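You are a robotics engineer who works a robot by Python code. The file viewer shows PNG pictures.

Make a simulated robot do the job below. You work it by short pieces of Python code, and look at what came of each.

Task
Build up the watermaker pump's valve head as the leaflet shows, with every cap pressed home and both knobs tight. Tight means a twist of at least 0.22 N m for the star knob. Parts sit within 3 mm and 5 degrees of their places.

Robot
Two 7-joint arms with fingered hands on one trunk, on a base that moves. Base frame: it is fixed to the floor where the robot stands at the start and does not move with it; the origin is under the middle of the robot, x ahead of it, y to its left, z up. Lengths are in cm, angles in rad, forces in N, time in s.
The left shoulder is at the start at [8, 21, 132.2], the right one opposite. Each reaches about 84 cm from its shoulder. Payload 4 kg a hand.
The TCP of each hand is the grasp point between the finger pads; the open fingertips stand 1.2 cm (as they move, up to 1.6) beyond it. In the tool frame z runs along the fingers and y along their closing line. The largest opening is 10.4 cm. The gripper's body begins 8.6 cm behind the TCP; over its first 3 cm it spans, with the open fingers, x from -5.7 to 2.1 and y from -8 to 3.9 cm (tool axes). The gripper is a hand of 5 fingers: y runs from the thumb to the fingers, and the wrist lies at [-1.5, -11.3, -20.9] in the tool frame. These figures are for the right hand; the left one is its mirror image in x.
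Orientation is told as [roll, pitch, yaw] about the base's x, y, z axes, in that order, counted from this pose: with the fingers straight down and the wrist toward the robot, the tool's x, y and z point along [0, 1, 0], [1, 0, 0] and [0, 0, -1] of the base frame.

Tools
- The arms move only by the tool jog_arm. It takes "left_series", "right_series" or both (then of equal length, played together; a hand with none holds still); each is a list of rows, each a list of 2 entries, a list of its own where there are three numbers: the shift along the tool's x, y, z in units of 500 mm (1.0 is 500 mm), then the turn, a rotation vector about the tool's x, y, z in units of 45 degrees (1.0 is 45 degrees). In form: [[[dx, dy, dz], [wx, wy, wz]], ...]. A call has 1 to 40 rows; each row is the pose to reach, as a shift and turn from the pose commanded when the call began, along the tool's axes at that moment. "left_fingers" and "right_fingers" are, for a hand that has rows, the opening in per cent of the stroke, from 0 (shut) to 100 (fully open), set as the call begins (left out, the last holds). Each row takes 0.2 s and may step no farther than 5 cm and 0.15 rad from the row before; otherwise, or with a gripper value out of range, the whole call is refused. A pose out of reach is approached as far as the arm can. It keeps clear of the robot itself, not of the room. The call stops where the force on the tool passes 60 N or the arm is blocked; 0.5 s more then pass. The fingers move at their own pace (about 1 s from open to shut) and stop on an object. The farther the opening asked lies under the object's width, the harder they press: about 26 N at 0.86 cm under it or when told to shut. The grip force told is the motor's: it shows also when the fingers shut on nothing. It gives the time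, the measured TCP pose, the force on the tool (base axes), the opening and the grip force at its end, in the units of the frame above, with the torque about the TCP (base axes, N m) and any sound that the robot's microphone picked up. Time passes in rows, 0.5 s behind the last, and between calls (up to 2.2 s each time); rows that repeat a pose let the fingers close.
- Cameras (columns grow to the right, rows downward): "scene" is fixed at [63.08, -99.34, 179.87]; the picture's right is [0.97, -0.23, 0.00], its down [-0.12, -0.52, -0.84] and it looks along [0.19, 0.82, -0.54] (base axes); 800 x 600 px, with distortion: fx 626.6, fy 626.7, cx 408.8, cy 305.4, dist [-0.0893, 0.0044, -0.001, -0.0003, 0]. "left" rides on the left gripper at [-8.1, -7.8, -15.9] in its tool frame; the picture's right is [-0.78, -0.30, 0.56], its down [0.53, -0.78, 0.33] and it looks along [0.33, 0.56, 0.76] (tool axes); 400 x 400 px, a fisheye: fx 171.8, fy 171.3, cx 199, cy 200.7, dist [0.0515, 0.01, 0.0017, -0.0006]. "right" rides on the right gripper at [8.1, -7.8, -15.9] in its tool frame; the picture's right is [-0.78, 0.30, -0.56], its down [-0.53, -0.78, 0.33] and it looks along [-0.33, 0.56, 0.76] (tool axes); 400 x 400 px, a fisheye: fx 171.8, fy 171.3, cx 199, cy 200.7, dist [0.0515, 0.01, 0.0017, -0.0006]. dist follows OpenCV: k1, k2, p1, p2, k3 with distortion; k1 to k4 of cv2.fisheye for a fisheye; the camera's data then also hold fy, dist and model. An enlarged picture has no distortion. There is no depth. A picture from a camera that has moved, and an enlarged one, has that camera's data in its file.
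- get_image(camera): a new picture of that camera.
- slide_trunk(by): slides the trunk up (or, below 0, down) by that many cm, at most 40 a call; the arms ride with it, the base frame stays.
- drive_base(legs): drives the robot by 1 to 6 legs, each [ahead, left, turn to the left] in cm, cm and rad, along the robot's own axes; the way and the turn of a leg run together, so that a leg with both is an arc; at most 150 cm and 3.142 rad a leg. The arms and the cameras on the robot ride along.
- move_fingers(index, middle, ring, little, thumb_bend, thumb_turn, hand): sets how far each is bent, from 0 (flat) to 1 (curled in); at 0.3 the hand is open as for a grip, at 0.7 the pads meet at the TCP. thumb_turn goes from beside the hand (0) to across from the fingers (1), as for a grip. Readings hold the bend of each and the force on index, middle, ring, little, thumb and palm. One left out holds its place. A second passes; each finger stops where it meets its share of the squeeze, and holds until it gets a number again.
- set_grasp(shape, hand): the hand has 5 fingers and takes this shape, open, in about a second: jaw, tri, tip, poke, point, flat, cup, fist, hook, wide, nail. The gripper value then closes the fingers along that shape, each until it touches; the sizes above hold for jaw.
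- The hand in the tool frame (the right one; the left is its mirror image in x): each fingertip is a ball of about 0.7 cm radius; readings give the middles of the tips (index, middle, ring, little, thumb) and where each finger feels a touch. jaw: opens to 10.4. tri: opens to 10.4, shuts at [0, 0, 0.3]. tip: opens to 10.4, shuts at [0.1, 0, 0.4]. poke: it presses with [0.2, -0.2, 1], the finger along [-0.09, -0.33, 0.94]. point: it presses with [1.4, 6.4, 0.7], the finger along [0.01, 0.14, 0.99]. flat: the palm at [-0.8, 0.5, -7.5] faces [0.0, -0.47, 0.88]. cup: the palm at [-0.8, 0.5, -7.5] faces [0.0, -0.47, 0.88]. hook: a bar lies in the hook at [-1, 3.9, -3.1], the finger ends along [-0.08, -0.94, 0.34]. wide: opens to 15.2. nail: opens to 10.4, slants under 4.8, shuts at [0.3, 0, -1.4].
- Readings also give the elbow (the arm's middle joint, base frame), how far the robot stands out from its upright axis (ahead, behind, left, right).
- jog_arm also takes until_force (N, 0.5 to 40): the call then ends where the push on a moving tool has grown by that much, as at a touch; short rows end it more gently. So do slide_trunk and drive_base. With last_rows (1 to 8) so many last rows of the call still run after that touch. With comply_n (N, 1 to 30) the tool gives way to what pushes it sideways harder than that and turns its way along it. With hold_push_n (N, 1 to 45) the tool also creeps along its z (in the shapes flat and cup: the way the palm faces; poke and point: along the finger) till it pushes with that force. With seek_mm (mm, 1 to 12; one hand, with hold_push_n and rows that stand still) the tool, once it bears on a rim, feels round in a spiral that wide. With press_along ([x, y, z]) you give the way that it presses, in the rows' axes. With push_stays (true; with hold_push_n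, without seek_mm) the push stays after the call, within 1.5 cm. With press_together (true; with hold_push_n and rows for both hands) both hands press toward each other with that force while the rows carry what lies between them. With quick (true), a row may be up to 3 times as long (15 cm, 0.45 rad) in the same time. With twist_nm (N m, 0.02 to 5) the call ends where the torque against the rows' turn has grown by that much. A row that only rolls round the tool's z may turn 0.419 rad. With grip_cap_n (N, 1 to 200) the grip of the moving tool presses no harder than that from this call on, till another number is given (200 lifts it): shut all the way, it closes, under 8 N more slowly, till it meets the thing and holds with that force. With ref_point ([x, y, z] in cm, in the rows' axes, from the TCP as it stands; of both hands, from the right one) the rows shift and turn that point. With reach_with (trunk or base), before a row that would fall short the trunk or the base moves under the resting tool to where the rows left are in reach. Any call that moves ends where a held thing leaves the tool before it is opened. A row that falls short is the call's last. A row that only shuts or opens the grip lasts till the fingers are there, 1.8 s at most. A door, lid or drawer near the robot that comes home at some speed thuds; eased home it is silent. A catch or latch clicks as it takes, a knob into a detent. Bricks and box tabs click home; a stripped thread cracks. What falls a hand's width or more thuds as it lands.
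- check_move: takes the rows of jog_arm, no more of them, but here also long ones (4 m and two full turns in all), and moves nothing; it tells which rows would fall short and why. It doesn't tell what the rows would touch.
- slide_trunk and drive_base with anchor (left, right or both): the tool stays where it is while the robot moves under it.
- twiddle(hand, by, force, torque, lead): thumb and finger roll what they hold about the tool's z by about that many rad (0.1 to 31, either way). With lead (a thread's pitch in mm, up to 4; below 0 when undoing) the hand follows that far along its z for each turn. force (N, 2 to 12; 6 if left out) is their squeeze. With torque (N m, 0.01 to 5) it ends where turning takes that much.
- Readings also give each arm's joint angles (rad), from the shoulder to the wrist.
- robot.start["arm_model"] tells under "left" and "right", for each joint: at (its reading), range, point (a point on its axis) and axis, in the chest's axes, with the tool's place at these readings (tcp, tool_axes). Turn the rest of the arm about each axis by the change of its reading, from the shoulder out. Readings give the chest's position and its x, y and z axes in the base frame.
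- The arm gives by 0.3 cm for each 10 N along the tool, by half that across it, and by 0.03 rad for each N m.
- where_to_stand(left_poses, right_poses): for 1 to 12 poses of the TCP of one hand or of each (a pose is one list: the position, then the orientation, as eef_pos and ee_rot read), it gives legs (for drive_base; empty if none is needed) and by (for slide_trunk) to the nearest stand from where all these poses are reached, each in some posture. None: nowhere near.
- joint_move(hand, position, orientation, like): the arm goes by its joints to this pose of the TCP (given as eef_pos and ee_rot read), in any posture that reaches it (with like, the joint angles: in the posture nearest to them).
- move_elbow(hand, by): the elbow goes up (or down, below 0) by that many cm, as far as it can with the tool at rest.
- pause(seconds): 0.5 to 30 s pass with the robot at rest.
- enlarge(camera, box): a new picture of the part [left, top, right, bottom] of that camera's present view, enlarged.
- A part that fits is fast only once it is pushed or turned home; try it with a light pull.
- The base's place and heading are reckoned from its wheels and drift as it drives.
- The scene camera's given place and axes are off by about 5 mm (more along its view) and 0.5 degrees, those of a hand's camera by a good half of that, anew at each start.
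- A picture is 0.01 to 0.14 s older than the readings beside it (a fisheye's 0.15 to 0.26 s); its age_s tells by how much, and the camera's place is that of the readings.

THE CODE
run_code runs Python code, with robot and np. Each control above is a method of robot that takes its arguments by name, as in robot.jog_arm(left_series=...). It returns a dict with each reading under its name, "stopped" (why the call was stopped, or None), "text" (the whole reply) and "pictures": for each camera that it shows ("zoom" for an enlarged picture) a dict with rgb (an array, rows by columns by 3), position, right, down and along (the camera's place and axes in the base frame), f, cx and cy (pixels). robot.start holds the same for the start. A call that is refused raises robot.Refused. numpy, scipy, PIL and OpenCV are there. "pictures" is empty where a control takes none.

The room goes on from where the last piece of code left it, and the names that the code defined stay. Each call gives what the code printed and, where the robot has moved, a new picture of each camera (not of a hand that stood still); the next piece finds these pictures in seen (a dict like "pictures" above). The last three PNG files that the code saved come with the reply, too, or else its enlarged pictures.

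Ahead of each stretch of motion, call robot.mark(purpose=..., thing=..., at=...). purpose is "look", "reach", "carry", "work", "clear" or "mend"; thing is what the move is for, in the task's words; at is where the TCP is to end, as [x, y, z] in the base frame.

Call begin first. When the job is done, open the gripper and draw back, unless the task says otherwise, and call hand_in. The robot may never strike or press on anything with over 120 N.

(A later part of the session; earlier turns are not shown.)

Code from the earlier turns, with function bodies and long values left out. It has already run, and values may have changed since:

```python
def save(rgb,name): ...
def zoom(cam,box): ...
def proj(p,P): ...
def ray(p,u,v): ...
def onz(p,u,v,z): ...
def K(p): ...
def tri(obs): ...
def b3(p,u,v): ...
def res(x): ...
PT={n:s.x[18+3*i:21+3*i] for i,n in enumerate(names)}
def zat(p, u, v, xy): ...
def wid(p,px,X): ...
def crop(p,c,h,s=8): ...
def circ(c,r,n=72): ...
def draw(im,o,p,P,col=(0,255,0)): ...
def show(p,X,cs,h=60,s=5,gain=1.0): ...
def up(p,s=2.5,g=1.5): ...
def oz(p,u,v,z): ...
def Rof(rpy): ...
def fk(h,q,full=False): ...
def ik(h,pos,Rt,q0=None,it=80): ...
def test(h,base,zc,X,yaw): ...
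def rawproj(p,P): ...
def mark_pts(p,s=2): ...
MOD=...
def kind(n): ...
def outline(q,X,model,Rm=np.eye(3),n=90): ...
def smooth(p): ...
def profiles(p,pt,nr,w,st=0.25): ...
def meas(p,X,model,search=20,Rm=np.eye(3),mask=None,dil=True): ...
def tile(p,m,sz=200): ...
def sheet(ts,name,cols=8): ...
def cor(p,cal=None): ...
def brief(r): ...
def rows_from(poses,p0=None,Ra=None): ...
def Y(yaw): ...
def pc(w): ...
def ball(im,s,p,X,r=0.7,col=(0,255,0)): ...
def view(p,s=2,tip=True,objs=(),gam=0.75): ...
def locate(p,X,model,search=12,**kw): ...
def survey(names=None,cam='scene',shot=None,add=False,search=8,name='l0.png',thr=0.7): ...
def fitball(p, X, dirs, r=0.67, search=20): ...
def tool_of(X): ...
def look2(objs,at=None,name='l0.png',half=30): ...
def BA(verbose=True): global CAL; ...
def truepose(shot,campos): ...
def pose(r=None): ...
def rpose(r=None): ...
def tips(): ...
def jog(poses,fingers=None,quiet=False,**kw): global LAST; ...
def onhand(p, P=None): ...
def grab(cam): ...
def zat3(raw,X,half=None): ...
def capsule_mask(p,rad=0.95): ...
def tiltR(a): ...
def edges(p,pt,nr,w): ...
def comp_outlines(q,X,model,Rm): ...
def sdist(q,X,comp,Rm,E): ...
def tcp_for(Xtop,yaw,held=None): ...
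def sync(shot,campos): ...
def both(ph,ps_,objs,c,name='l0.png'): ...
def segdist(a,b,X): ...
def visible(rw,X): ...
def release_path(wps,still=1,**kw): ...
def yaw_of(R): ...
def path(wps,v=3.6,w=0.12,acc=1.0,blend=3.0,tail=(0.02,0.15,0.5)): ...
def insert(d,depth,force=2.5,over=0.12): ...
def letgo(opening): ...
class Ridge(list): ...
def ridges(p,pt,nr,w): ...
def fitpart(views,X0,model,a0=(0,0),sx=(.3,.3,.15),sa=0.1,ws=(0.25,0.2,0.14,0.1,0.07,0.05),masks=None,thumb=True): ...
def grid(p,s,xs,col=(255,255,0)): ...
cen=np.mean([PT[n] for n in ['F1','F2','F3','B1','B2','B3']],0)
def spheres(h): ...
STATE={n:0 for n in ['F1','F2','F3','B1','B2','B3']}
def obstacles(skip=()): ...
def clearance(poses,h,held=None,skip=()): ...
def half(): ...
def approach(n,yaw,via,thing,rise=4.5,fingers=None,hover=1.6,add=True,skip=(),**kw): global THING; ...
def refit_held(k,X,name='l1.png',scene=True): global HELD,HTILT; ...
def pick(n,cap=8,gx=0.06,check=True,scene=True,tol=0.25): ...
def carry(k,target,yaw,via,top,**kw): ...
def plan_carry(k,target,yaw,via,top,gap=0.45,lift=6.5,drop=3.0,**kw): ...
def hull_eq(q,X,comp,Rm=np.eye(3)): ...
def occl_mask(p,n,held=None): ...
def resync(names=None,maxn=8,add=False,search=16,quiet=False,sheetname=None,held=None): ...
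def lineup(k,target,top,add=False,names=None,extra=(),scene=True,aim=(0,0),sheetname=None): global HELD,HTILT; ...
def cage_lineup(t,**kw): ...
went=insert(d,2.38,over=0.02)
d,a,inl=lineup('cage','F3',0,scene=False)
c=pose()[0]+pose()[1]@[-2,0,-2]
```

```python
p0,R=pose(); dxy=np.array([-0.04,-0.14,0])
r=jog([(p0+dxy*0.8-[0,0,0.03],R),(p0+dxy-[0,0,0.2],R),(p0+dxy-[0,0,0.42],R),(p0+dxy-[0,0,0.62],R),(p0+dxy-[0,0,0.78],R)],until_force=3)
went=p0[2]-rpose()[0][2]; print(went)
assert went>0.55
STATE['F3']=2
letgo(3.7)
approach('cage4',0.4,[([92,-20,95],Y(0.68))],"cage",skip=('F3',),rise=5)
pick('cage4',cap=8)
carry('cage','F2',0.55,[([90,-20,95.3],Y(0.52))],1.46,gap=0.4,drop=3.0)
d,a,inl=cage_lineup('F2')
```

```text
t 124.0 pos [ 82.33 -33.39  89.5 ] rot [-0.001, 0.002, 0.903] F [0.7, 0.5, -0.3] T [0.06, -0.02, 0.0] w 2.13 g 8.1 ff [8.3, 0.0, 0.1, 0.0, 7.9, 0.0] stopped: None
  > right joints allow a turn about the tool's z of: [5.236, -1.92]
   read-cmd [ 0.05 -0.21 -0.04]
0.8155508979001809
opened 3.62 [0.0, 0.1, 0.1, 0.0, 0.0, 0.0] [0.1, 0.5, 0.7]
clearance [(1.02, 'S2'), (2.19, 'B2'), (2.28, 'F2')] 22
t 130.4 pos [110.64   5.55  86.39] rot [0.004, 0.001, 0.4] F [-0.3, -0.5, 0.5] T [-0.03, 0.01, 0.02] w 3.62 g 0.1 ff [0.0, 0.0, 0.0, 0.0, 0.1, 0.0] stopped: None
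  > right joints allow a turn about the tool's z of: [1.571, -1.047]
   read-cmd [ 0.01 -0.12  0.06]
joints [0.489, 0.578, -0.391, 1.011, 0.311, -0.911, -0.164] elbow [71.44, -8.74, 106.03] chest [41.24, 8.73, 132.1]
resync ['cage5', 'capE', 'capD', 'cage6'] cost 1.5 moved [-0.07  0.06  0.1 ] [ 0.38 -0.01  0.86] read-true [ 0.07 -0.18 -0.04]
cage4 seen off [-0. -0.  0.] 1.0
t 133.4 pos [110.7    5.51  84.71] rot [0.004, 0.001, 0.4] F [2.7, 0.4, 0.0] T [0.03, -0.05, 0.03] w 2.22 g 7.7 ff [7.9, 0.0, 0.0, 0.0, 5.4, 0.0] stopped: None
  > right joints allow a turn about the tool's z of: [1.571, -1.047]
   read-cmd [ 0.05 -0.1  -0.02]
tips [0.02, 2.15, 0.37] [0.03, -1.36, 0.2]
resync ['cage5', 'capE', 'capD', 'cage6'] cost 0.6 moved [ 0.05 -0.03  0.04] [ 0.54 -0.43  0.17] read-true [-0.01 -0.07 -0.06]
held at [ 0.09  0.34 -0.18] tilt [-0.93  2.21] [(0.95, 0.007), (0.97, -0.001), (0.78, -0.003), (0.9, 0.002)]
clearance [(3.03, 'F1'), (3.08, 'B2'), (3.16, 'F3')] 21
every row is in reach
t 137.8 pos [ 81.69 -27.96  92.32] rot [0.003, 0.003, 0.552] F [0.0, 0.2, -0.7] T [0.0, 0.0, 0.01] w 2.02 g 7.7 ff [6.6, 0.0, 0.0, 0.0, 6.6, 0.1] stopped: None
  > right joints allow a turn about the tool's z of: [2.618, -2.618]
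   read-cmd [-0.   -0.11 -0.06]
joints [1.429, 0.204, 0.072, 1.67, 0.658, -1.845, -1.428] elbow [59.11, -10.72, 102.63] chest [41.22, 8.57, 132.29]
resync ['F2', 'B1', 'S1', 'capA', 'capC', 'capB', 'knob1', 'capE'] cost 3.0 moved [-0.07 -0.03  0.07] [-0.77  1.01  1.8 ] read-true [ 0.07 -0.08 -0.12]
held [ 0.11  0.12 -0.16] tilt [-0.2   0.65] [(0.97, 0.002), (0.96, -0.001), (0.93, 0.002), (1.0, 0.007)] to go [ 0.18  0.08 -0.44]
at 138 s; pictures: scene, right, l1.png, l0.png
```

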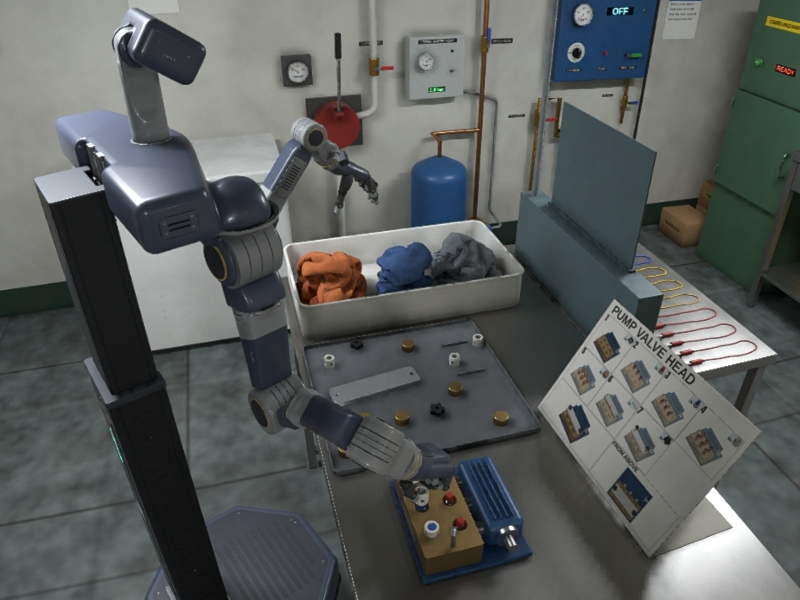

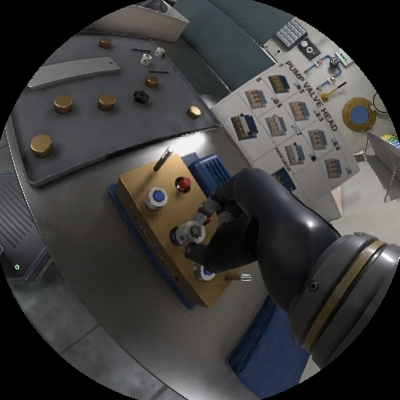

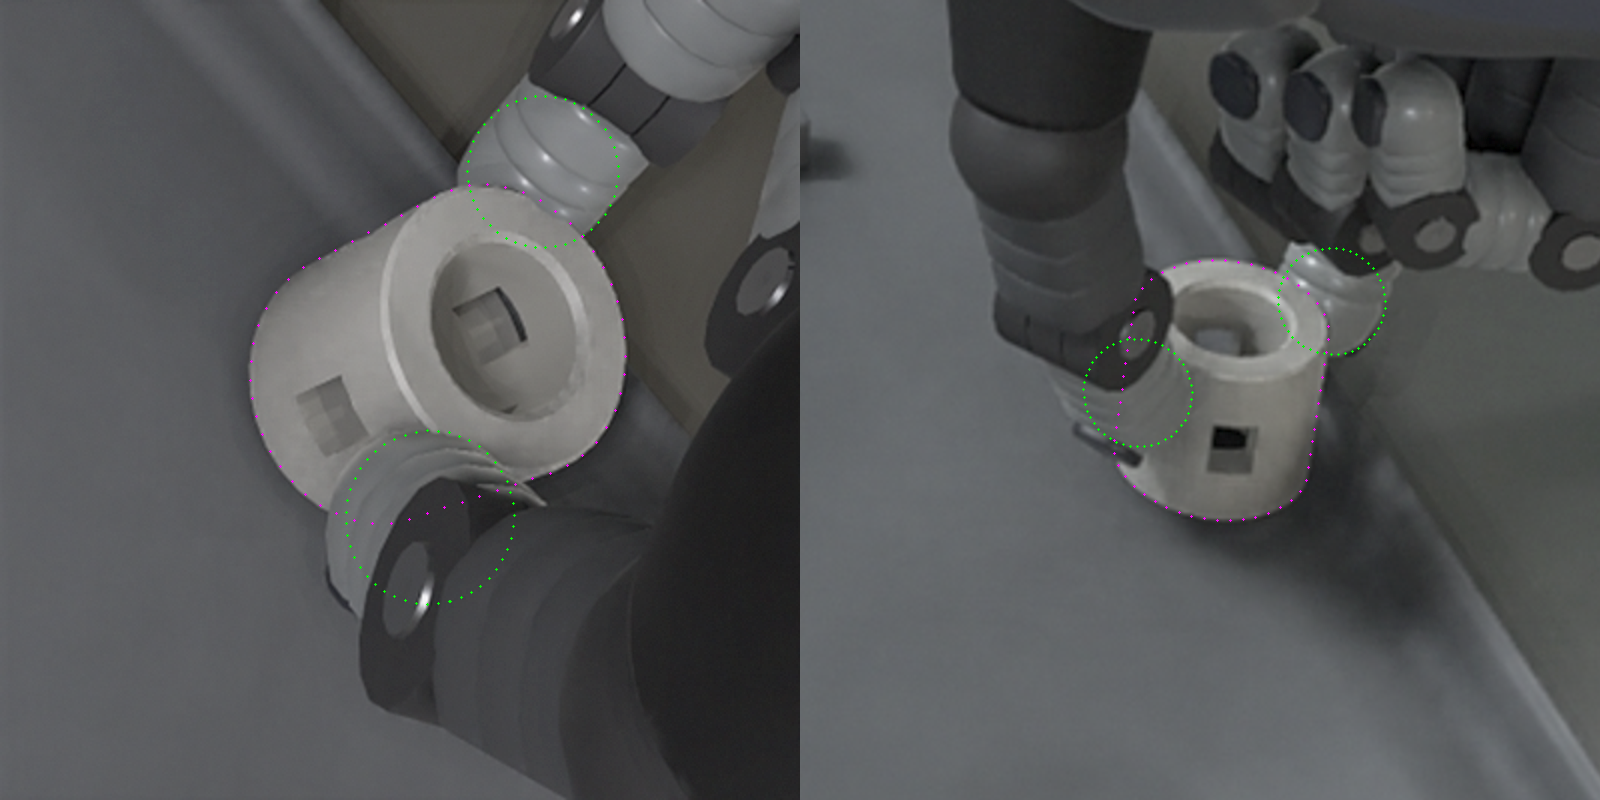

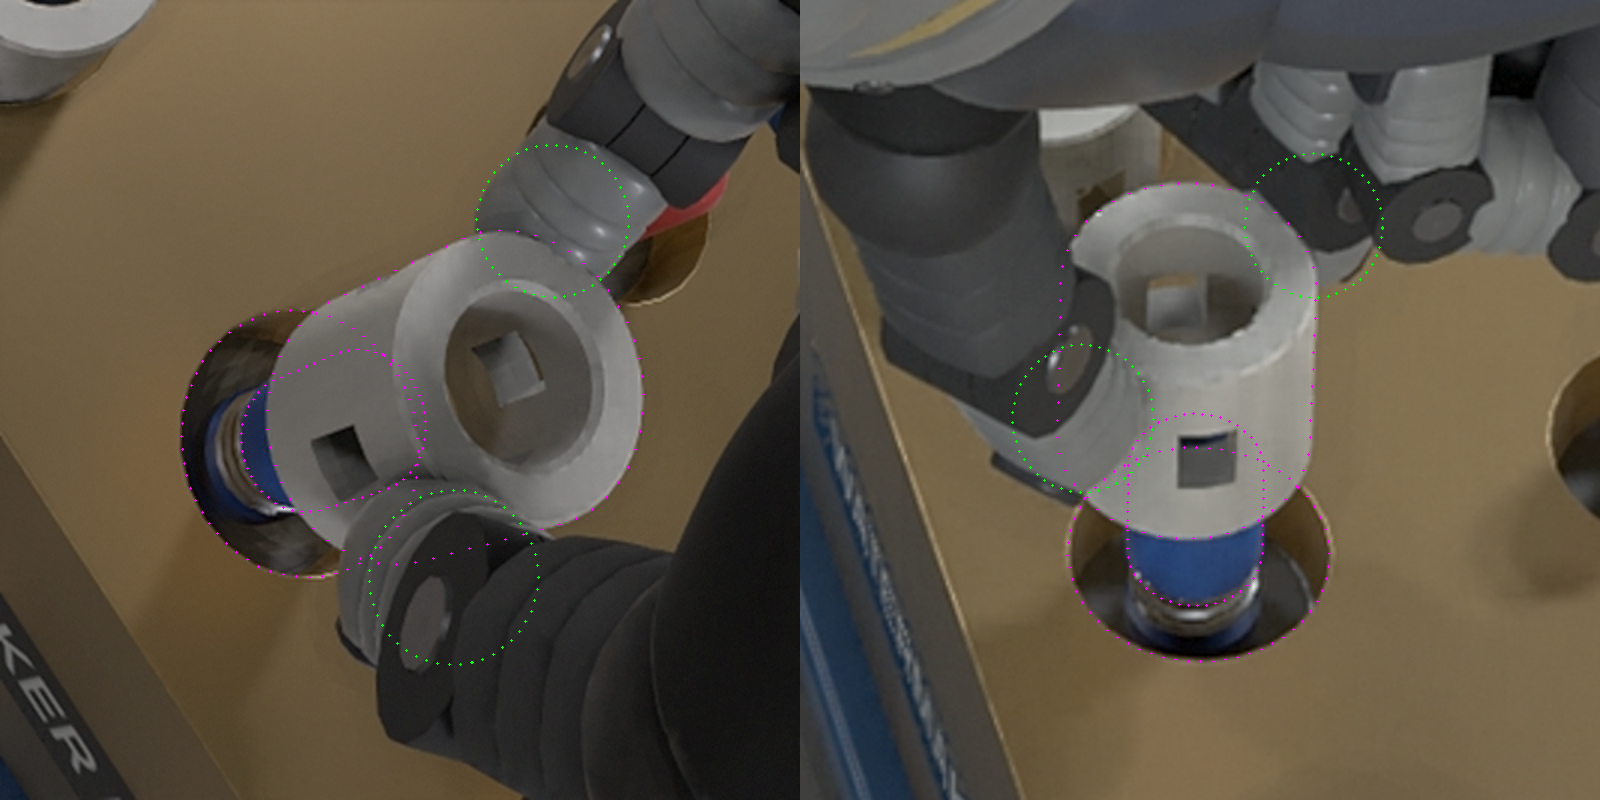

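```python
BIAS=np.array([0,-0.05,0])
went=insert(d+BIAS,2.42,over=0.02,force=3.5)
assert went>2.1
STATE['F2']=2
letgo(3.7)
approach('cage6',0.55,[([90,-17,95.3],Y(0.55))],"cage",skip=('F2',),rise=5)
pick('cage6',cap=8)
carry('cage','B3',0.42,[([91.5,-20,95.3],Y(0.45))],1.46,gap=0.4,drop=3.0)
d,a,inl=cage_lineup('B3')
```

```text
t 140.1 pos [ 81.84 -27.9   89.38] rot [0.003, 0.002, 0.554] F [-0.1, 0.1, 0.5] T [-0.01, 0.02, 0.01] w 2.01 g 7.9 ff [6.7, 0.1, 0.0, 0.0, 6.8, 0.0] stopped: None
  > right joints allow a turn about the tool's z of: [2.793, -2.618]
went in 2.62 of 2.42
opened 3.74 [0.0, 0.1, 0.1, 0.0, 0.1, 0.1] [0.2, 0.3, 0.1]
clearance [(1.42, 'B2'), (2.42, 'S1'), (2.61, 'B1')] 25
t 147.4 pos [109.72  23.72  86.31] rot [0.003, 0.003, 0.554] F [0.1, -0.3, -0.7] T [0.0, -0.01, 0.01] w 3.74 g 0.1 ff [0.1, 0.1, 0.0, 0.0, 0.0, 0.1] stopped: None
  > right joints allow a turn about the tool's z of: [1.047, -0.698]
   read-cmd [ 0.22 -0.07 -0.02]
joints [0.113, 0.808, -0.501, 0.663, 0.302, -0.773, 0.098] elbow [76.86, -1.96, 110.18] chest [41.25, 8.75, 132.18]
resync ['cage5'] cost 0.6 moved [ 0.12 -0.03  0.02] [-0.   -0.23 -0.16] read-true [ 0.1  -0.04 -0.04]
cage6 seen off [-0.01 -0.06  0.  ] 1.0
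t 150.3 pos [109.72  23.59  84.68] rot [0.003, 0.002, 0.552] F [1.8, 1.2, -0.6] T [-0.01, 0.01, -0.03] w 2.46 g 8.1 ff [5.6, 0.0, 0.1, 0.0, 3.7, 0.1] stopped: None
  > right joints allow a turn about the tool's z of: [0.873, -0.524]
   read-cmd [ 0.2  -0.09 -0.05]
tips [0.02, 2.36, 0.35] [0.01, -1.17, 0.23]
resync ['cage5'] cost 1.5 moved [-0.03 -0.11  0.03] [-0.18  0.03 -0.19] read-true [ 0.22  0.02 -0.08]
held at [ 0.26  0.37 -0.18] tilt [ 0.58 -5.65] [(0.4, -0.012), (0.71, 0.002), (0.53, -0.012), (0.52, 0.01)]
clearance [(1.18, 'S2'), (2.13, 'F3'), (3.3, 'B2')] 26
every row is in reach
t 156.5 pos [ 86.96 -33.37  92.22] rot [0.001, 0.006, 0.417] F [-0.2, 1.1, -0.2] T [0.01, 0.02, 0.03] w 2.13 g 3.8 ff [3.1, 0.0, 0.0, 0.0, 3.1, 0.1] stopped: None
  > right joints allow a turn about the tool's z of: [4.538, -2.269]
   read-cmd [ 0.11 -0.02 -0.15]
joints [1.463, 0.384, -0.028, 1.442, 0.649, -1.686, -1.3] elbow [61.92, -15.25, 103.73] chest [41.12, 8.58, 132.2]
resync ['B3', 'B2', 'B1', 'S1', 'capE', 'knob1', 'capD'] cost 4.0 moved [-0.02  0.04 -0.16] [-2.86  2.66 -2.31] read-true [ 0.12 -0.07  0.  ]
held [ 0.19  0.49 -0.17] tilt [-0.8   1.29] [(0.93, 0.003), (0.96, -0.001), (0.79, -0.009), (0.81, 0.005)] to go [ 0.19 -0.02 -0.22]
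at 156 s; pictures: scene, right, l1.png, l0.png
```

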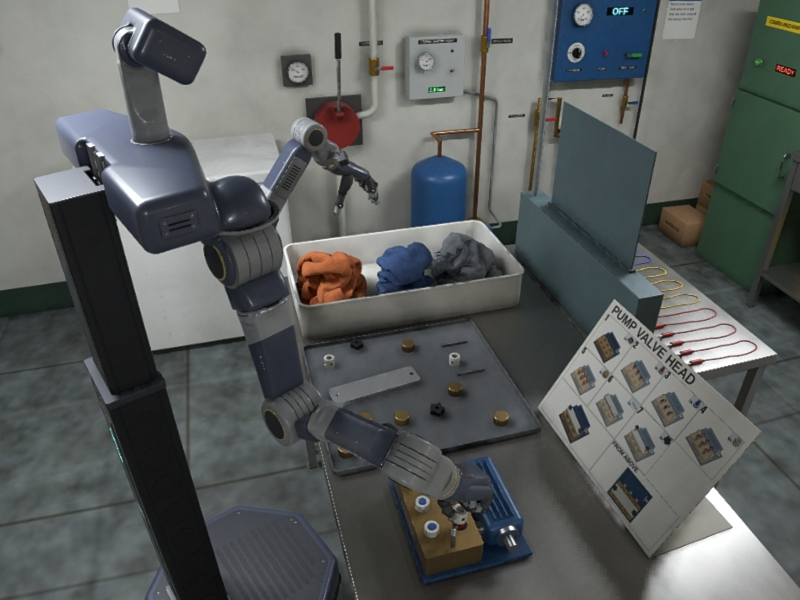

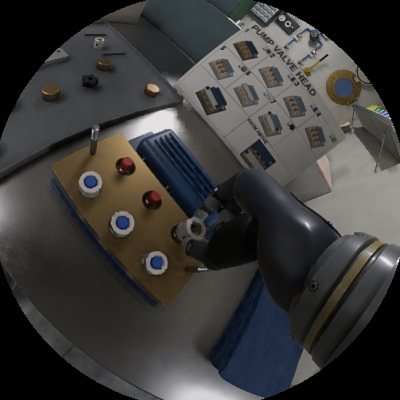

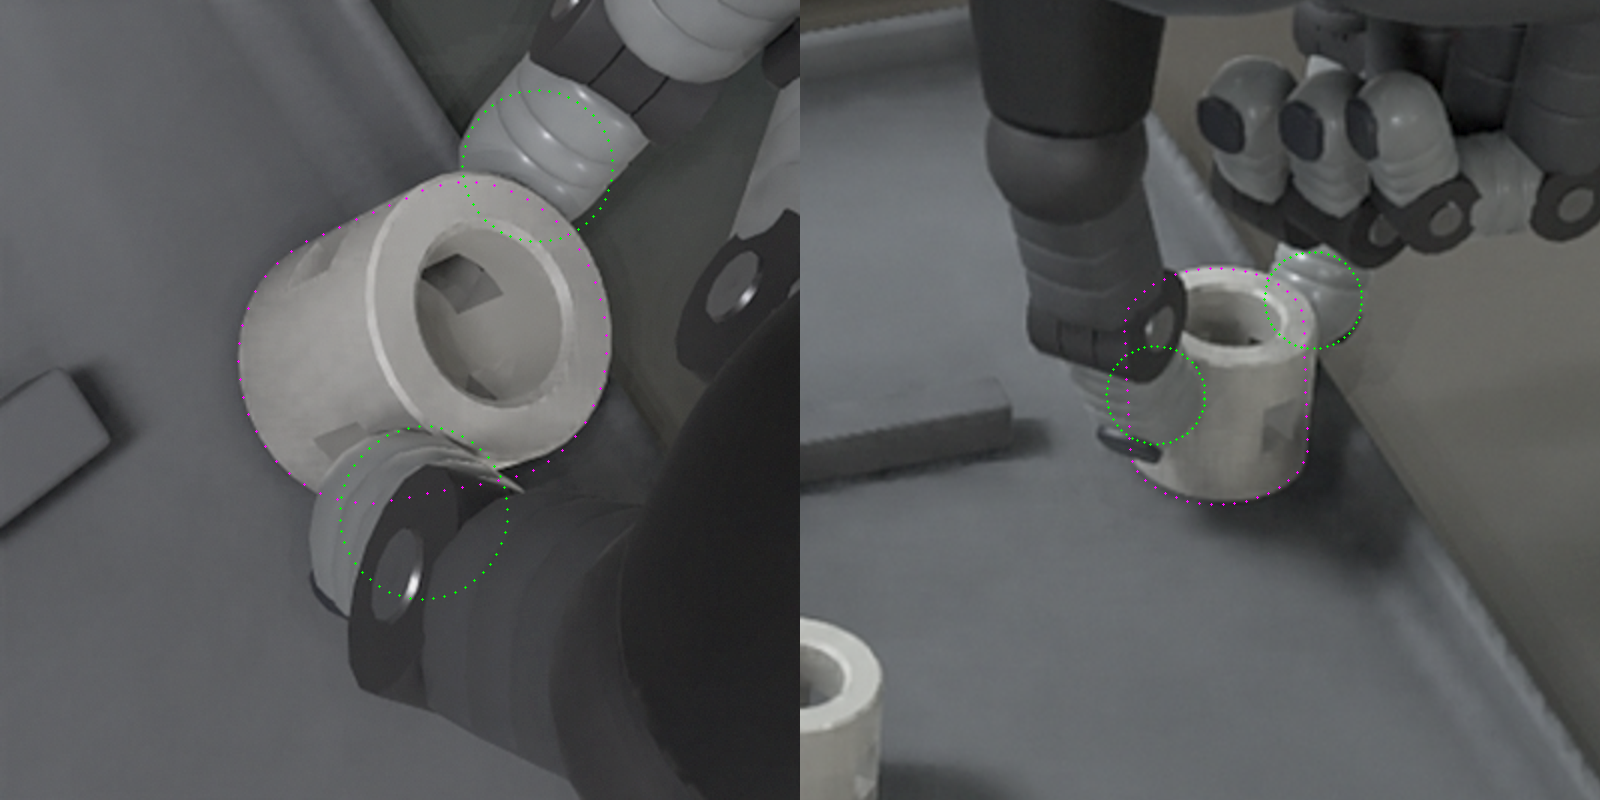

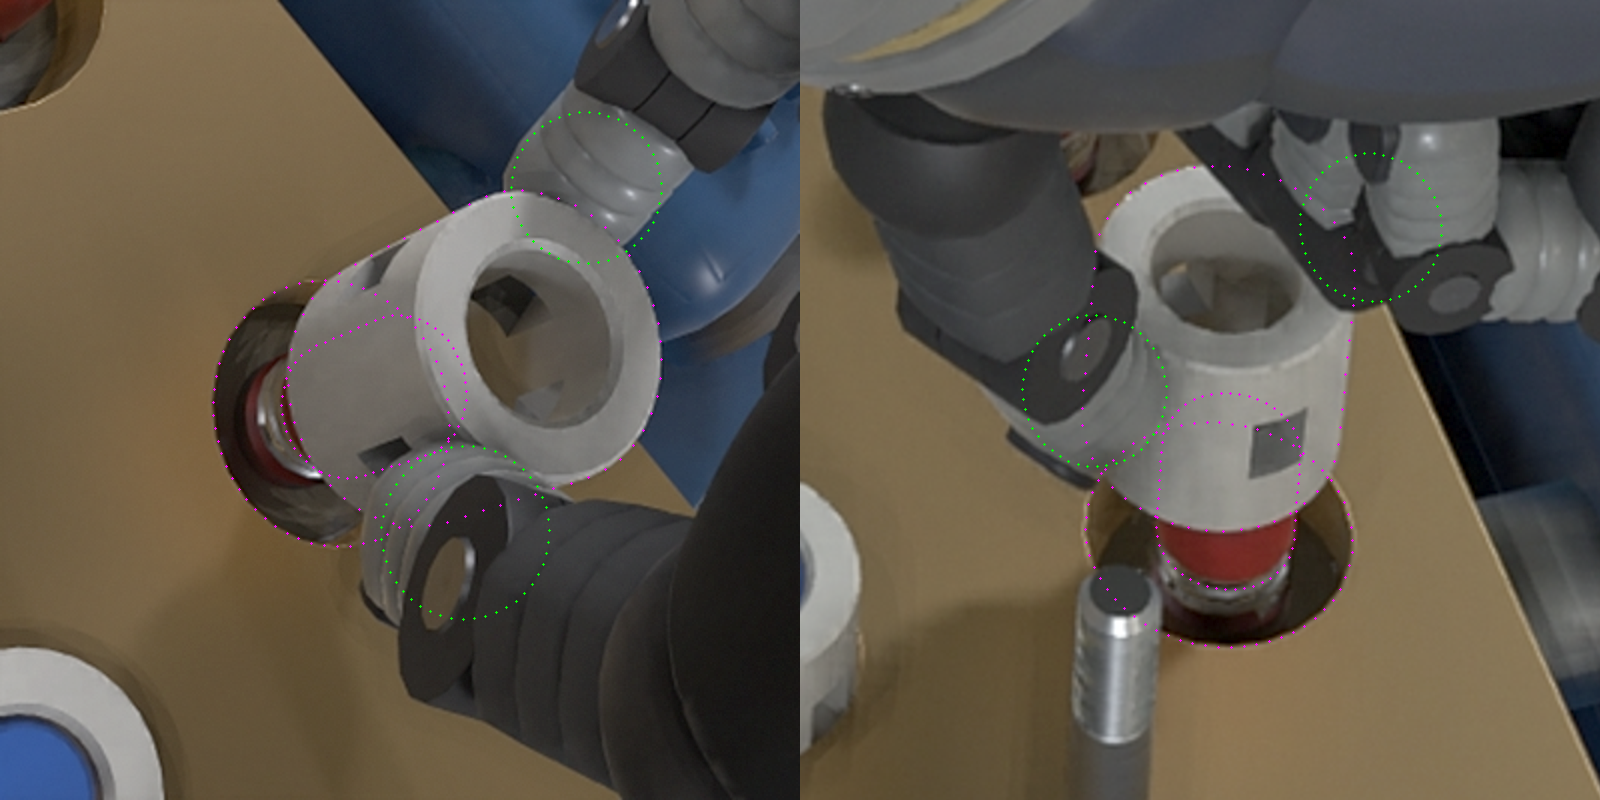

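```python
went=insert(d+BIAS*0.6,2.42,over=0.02,force=3.5)
assert went>2.1
STATE['B3']=2
letgo(4.0)
approach('cage5',0.5,[([92,-17,95],Y(0.45))],"cage",skip=('B3',),rise=5)
pick('cage5',cap=8)
carry('cage','B2',0.55,[([91,-17,95.3],Y(0.53))],1.46,gap=0.4,drop=3.0)
d,a,inl=cage_lineup('B2')
```

```text
t 159.0 pos [ 86.85 -33.26  89.55] rot [0.001, 0.006, 0.417] F [-1.1, 0.1, -0.3] T [0.03, 0.0, -0.01] w 2.13 g 3.4 ff [3.0, 0.1, 0.1, 0.0, 3.1, 0.0] stopped: None
  > right joints allow a turn about the tool's z of: [4.363, -2.269]
went in 2.45 of 2.42
opened 3.9 [0.0, 0.1, 0.0, 0.0, 0.0, 0.0] [0.6, -0.7, -0.7]
clearance [(0.44, 'F3'), (0.98, 'S2'), (3.8, 'B2')] 24
t 165.4 pos [101.4   17.69  86.63] rot [0.009, -0.005, 0.503] F [-0.5, -0.8, -0.1] T [-0.01, -0.01, 0.03] w 3.9 g 0.0 ff [0.0, 0.0, 0.1, 0.1, 0.1, 0.0] stopped: None
  > right joints allow a turn about the tool's z of: [1.92, -1.571]
   read-cmd [-0.    0.16  0.3 ]
joints [0.375, 0.438, -0.62, 1.25, 0.155, -0.965, 0.168] elbow [68.07, -7.49, 104.43] chest [41.17, 8.74, 132.25]
resync ['capD', 'hole2', 'capF'] cost 3.5 moved [-0.02  0.21  0.27] [0.9  0.32 2.2 ] read-true [ 0.02 -0.05  0.04]
cage5 seen off [-0.04  0.04  0.  ] 1.0
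t 168.8 pos [101.44  17.42  84.81] rot [0.009, -0.005, 0.503] F [-0.3, -0.1, 0.0] T [0.04, 0.02, 0.01] w 2.03 g 3.5 ff [5.2, 0.0, 0.1, 0.0, 5.0, 0.0] stopped: None
  > right joints allow a turn about the tool's z of: [1.745, -1.571]
   read-cmd [ 0.05 -0.09  0.08]
tips [0.06, 1.55, 0.39] [-0.02, -2.02, 0.29]
resync ['capD', 'hole2', 'capF'] cost 1.7 moved [ 0.06 -0.08  0.1 ] [0.56 0.37 0.64] read-true [-0.02 -0.02 -0.01]
held at [ 0.27 -0.32 -0.12] tilt [ 0.82 -0.71] [(0.93, 0.008), (0.98, -0.001), (0.57, -0.011), (0.83, 0.001)]
clearance [(2.65, 'F2'), (3.07, 'B3'), (3.29, 'B1')] 22
every row is in reach
t 173.9 pos [ 87.21 -27.62  92.21] rot [0.002, 0.002, 0.546] F [-0.7, 0.2, 0.3] T [-0.01, -0.01, 0.02] w 1.78 g 3.3 ff [3.4, 0.1, 0.1, 0.1, 3.5, 0.0] stopped: None
  > right joints allow a turn about the tool's z of: [2.793, -2.618]
   read-cmd [-0.21 -0.15 -0.23]
joints [1.414, 0.288, -0.082, 1.567, 0.674, -1.717, -1.297] elbow [60.15, -12.95, 102.73] chest [41.05, 8.68, 132.19]
resync ['B2', 'B1', 'S2', 'S1', 'capC', 'knob1', 'capE', 'capD'] cost 5.3 moved [-0.07 -0.05 -0.18] [-0.79 -0.21 -5.7 ] read-true [-0.14 -0.1  -0.05]
held [ 0.33 -0.28 -0.07] tilt [-0.27  0.33] [(0.88, -0.0), (0.98, -0.002), (0.83, 0.003), (0.91, -0.0)] to go [ 0.1   0.02 -0.17]
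at 174 s; pictures: scene, right, l1.png, l0.png
```

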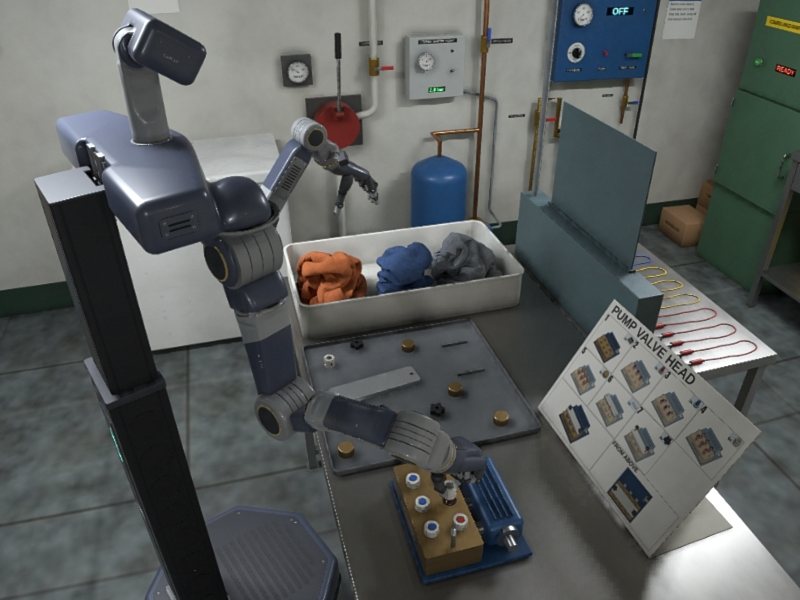

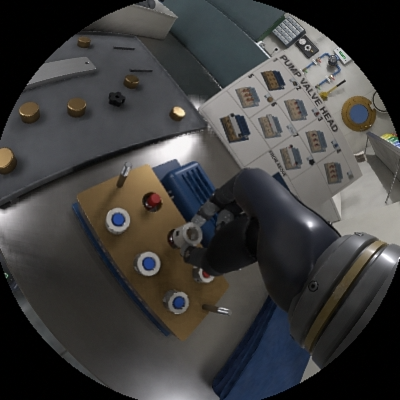

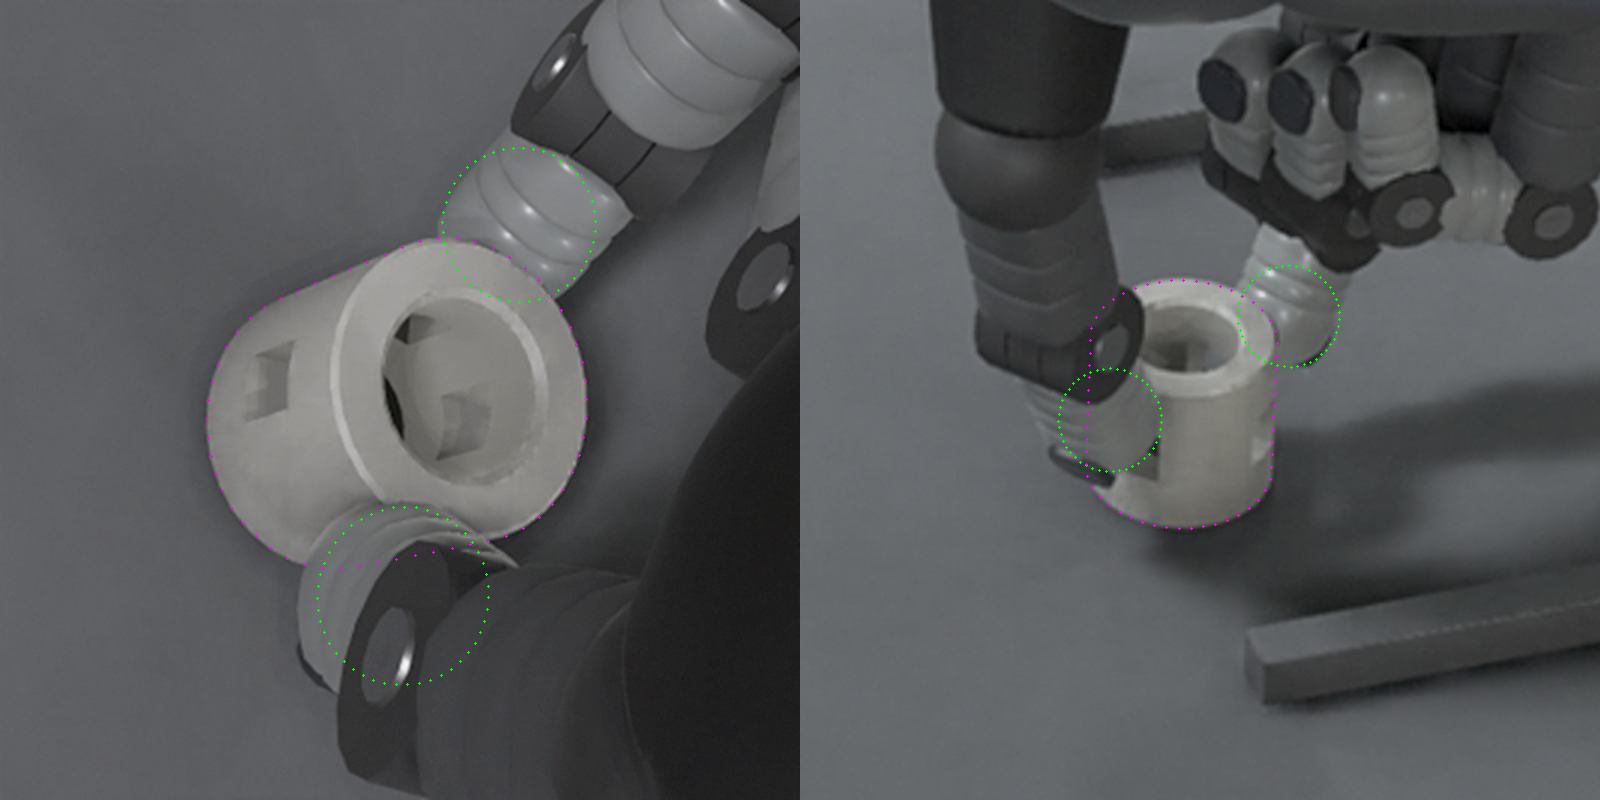

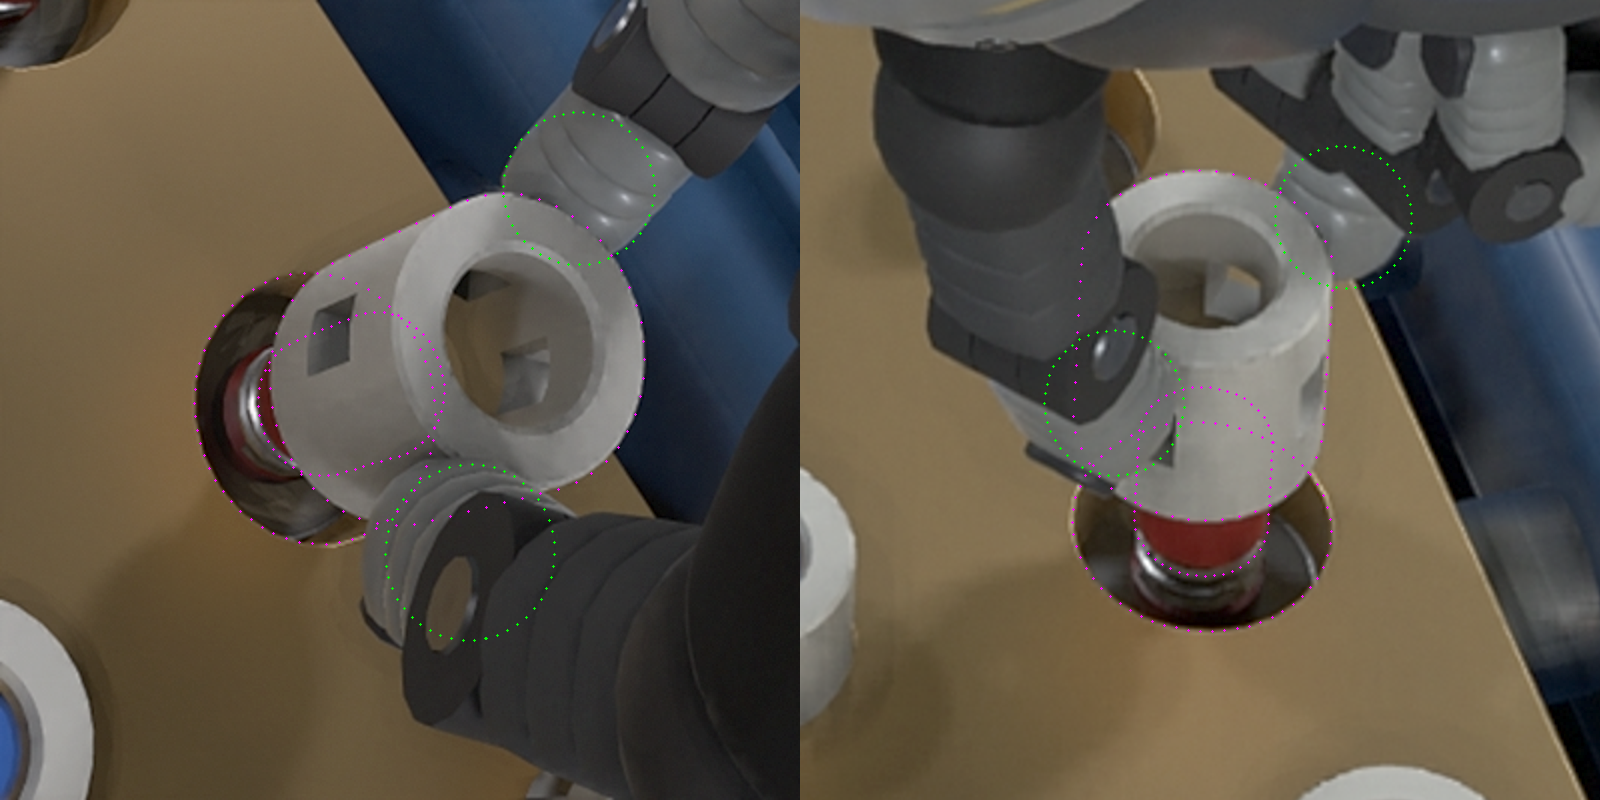

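```python
went=insert(d+BIAS*0.4,2.45,over=0.02,force=3.5)
assert went>2.1
STATE['B2']=2
letgo(3.9)
approach('cage',0.8,[([84.5,-14,96],Y(0.6))],"cage",skip=('B2',),rise=6)
pick('cage',cap=8,gx=-0.03)
carry('cage','B1',0.55,[([85,-12,97],Y(0.58))],1.46,gap=0.45,drop=4.6)
d,a,inl=cage_lineup('B1')
```

```text
t 176.6 pos [ 87.27 -27.5   89.54] rot [0.002, 0.002, 0.546] F [0.5, -0.9, 2.2] T [0.0, 0.0, 0.01] w 1.83 g 8.2 ff [5.7, 0.0, 0.0, 0.0, 5.6, 0.0] stopped: None
  > right joints allow a turn about the tool's z of: [4.538, -2.443]
went in 2.55 of 2.45
opened 4.04 [0.0, 0.1, 0.0, 0.1, 0.0, 0.0] [0.5, 0.2, 0.5]
clearance [(1.3, 'F2'), (1.71, 'S1'), (2.48, 'B3')] 24
t 184.8 pos [70.81 23.65 86.33] rot [0.006, -0.006, 0.802] F [0.2, -0.2, -0.5] T [0.03, -0.02, -0.01] w 3.96 g 0.0 ff [0.0, 0.1, 0.0, 0.0, 0.1, 0.0] stopped: None
  > right joints allow a turn about the tool's z of: [0.873, -4.014]
   read-cmd [-0.43 -0.06  0.  ]
joints [0.267, -0.316, -0.845, 1.824, -0.358, -0.967, 0.213] elbow [46.68, -10.2, 104.36] chest [41.1, 8.9, 132.37]
resync ['hole1'] cost 1.8 moved [-0.33  0.04  0.01] [0.31 0.29 0.09] read-true [-0.1  -0.1  -0.01]
cage seen off [-0.07 -0.04  0.  ] 1.0
t 187.5 pos [71.2  23.62 84.88] rot [0.004, -0.007, 0.799] F [-0.2, -0.5, 0.1] T [-0.03, 0.01, 0.04] w 2.17 g 8.2 ff [7.3, 0.0, 0.0, 0.0, 7.4, 0.0] stopped: None
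  > right joints allow a turn about the tool's z of: [0.873, -3.84]
   read-cmd [ 0.05 -0.07  0.15]
tips [0.04, 1.57, 0.44] [-0.04, -1.77, 0.21]
resync ['hole1'] cost 0.9 moved [-0.03 -0.04  0.09] [ 0.19 -0.03 -0.35] read-true [ 0.08 -0.03  0.06]
held at [-0.02 -0.15 -0.11] tilt [-0.32 -0.05] [(0.83, 0.005), (0.98, -0.004), (0.59, -0.015), (0.95, 0.008)]
clearance [(1.59, 'S1'), (2.69, 'F1'), (3.12, 'B2')] 23
every row is in reach
t 192.7 pos [ 87.18 -21.67  92.3 ] rot [0.005, 0.002, 0.555] F [-0.2, 0.1, 0.4] T [0.04, -0.01, -0.01] w 2.17 g 7.9 ff [7.0, 0.0, 0.0, 0.0, 7.1, 0.0] stopped: None
  > right joints allow a turn about the tool's z of: [2.618, -0.524]
   read-cmd [ 0.31  0.   -0.21]
joints [0.759, 0.175, 0.536, 1.726, 0.559, -1.74, -1.283] elbow [60.69, -7.31, 102.32] chest [41.1, 8.71, 132.29]
resync ['B1', 'S1', 'S2', 'capC', 'knob1', 'capE', 'capD', 'hole2'] cost 5.5 moved [ 0.26 -0.01 -0.08] [-0.18  1.61  5.48] read-true [ 0.05  0.01 -0.13]
held [-0.09 -0.09 -0.04] tilt [-0.18  1.24] [(0.93, 0.003), (0.97, 0.006), (0.84, 0.003), (0.95, 0.005)] to go [-0.33  0.01 -0.31]
at 193 s; pictures: scene, right, l1.png, l0.png
```

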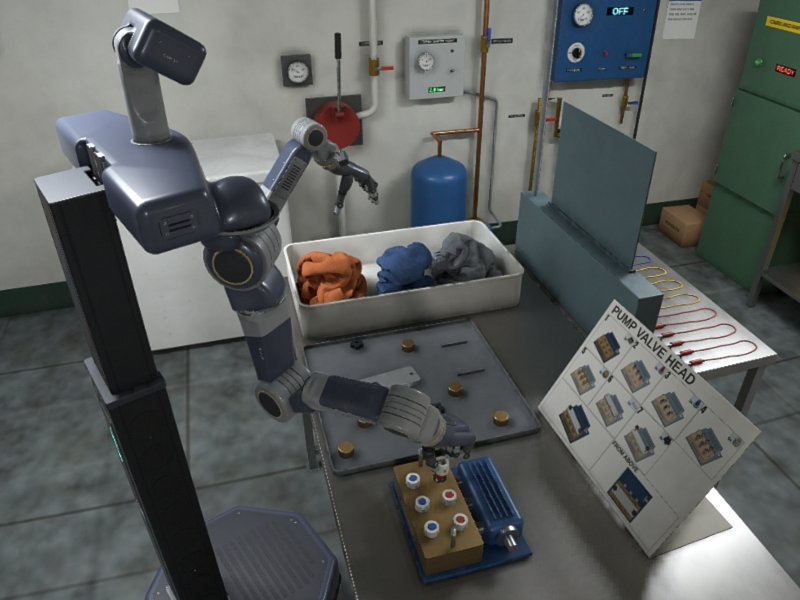

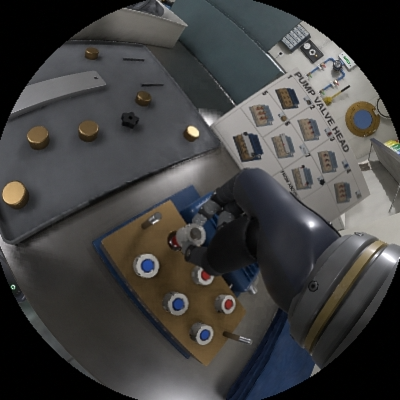

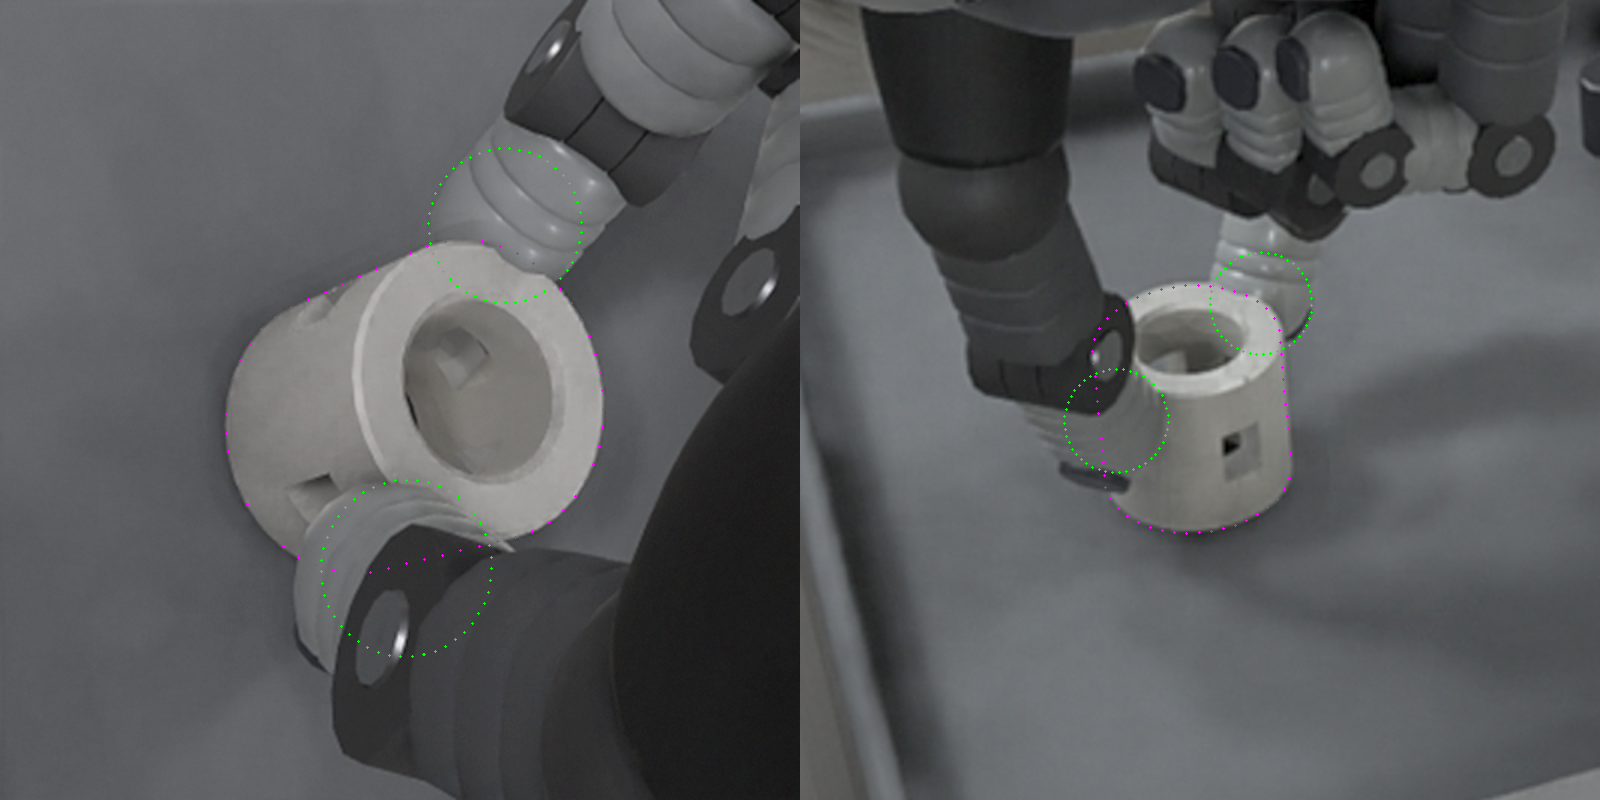

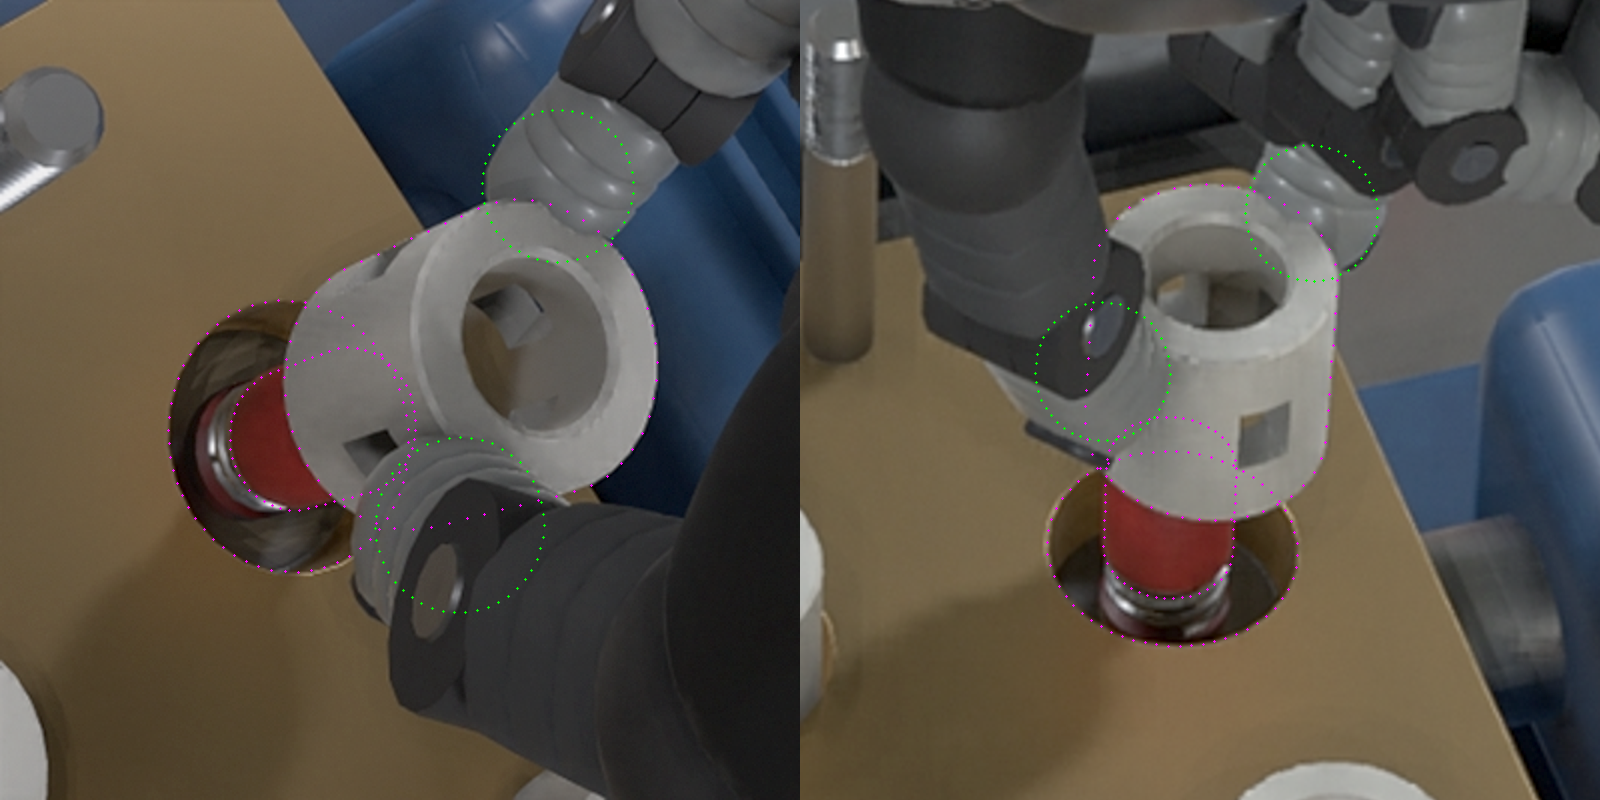

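```python
went=insert(d+BIAS*0.4,2.47,over=0.02,force=3.5)
assert went>2.1
STATE['B1']=2
letgo(3.7)
MOD['cap']=[[(1.58,0),(1.70,-0.12),(1.70,-1.76),(1.66,-1.8)]]
approach('capC',0.35,[([86.5,-12,95.5],Y(0.45))],"cap",skip=('B1',),rise=5.5,fingers=pc(4.7))
pz=zat3(grab('scene'),cen+[0,0,1]); objs=[]; CAGE={}
MOD['cagetop']=[[(0.82,0)],[(1.22,0),(1.28,-0.06),(1.28,-1.3)]]
for n in STATE:
    X,a,inl=fitpart([pz],PT[n]+[0,0,1.42],'cagetop',sx=(.1,.02,.3),sa=0.005,thumb=False,masks=[lambda pt,nr:nr[:,1]<0.3]); m=meas(pz,PT[n],MOD['bore'],search=0,mask=lambda pt,nr:nr[:,1]>0.2,dil=False)
    print(n,X-PT[n],inl,m['off']/m['scale']); objs.append((X,'cagetop')); CAGE[n]=X-PT[n]
save(view(pz,1.5,tip=False,objs=objs),'l0.png')
```

```text
t 195.2 pos [ 86.69 -21.68  89.48] rot [0.003, 0.0, 0.555] F [0.8, -0.2, 1.5] T [0.02, -0.02, 0.0] w 2.09 g 8.3 ff [6.9, 0.0, 0.1, 0.0, 6.8, 0.0] stopped: None
  > right joints allow a turn about the tool's z of: [4.712, -0.698]
went in 2.64 of 2.47
opened 3.8 [0.0, 0.1, 0.0, 0.0, 0.1, 0.0] [-0.3, 0.4, -0.7]
clearance [(0.71, 'F1'), (1.02, 'S1'), (2.27, 'F2')] 16
t 200.1 pos [84.57  0.52 85.55] rot [0.004, -0.002, 0.349] F [-0.4, 0.3, -0.3] T [0.02, 0.02, 0.02] w 4.58 g 0.0 ff [0.0, 0.1, 0.1, 0.0, 0.0, 0.0] stopped: None
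  > right joints allow a turn about the tool's z of: [1.745, -1.92]
   read-cmd [ 0.21  0.01 -0.03]
joints [0.386, -0.368, -0.058, 1.923, 0.171, -0.93, -0.316] elbow [43.94, -7.53, 105.34] chest [41.12, 8.73, 132.2]
resync ['capB', 'capA', 'hole2', 'capD', 'capF'] cost 1.5 moved [0.11 0.08 0.05] [ 1.11 -0.92  0.24] read-true [ 0.1  -0.07 -0.08]
F1 [-0.06 -0.    1.29] [(0.9, -0.014), (0.5, 0.028)] [ 0.02 -0.02]
F2 [ 0.08 -0.    1.25] [(0.91, -0.015), (0.54, 0.019)] [ 0.07 -0.05]
F3 [ 0.04 -0.    1.32] [(0.54, -0.02), (0.99, 0.001)] [ 0.   -0.01]
B1 [-0.04  0.    1.32] [(0.87, -0.011), (0.55, 0.027)] [ 0.04 -0.03]
B2 [-0.07  0.    1.35] [(0.91, -0.01), (0.51, 0.022)] [ 0.01 -0.01]
B3 [ 0.08 -0.    1.26] [(0.86, -0.013), (0.51, 0.026)] [ 0.04 -0.04]
at 200 s; pictures: scene, right, l0.png
```

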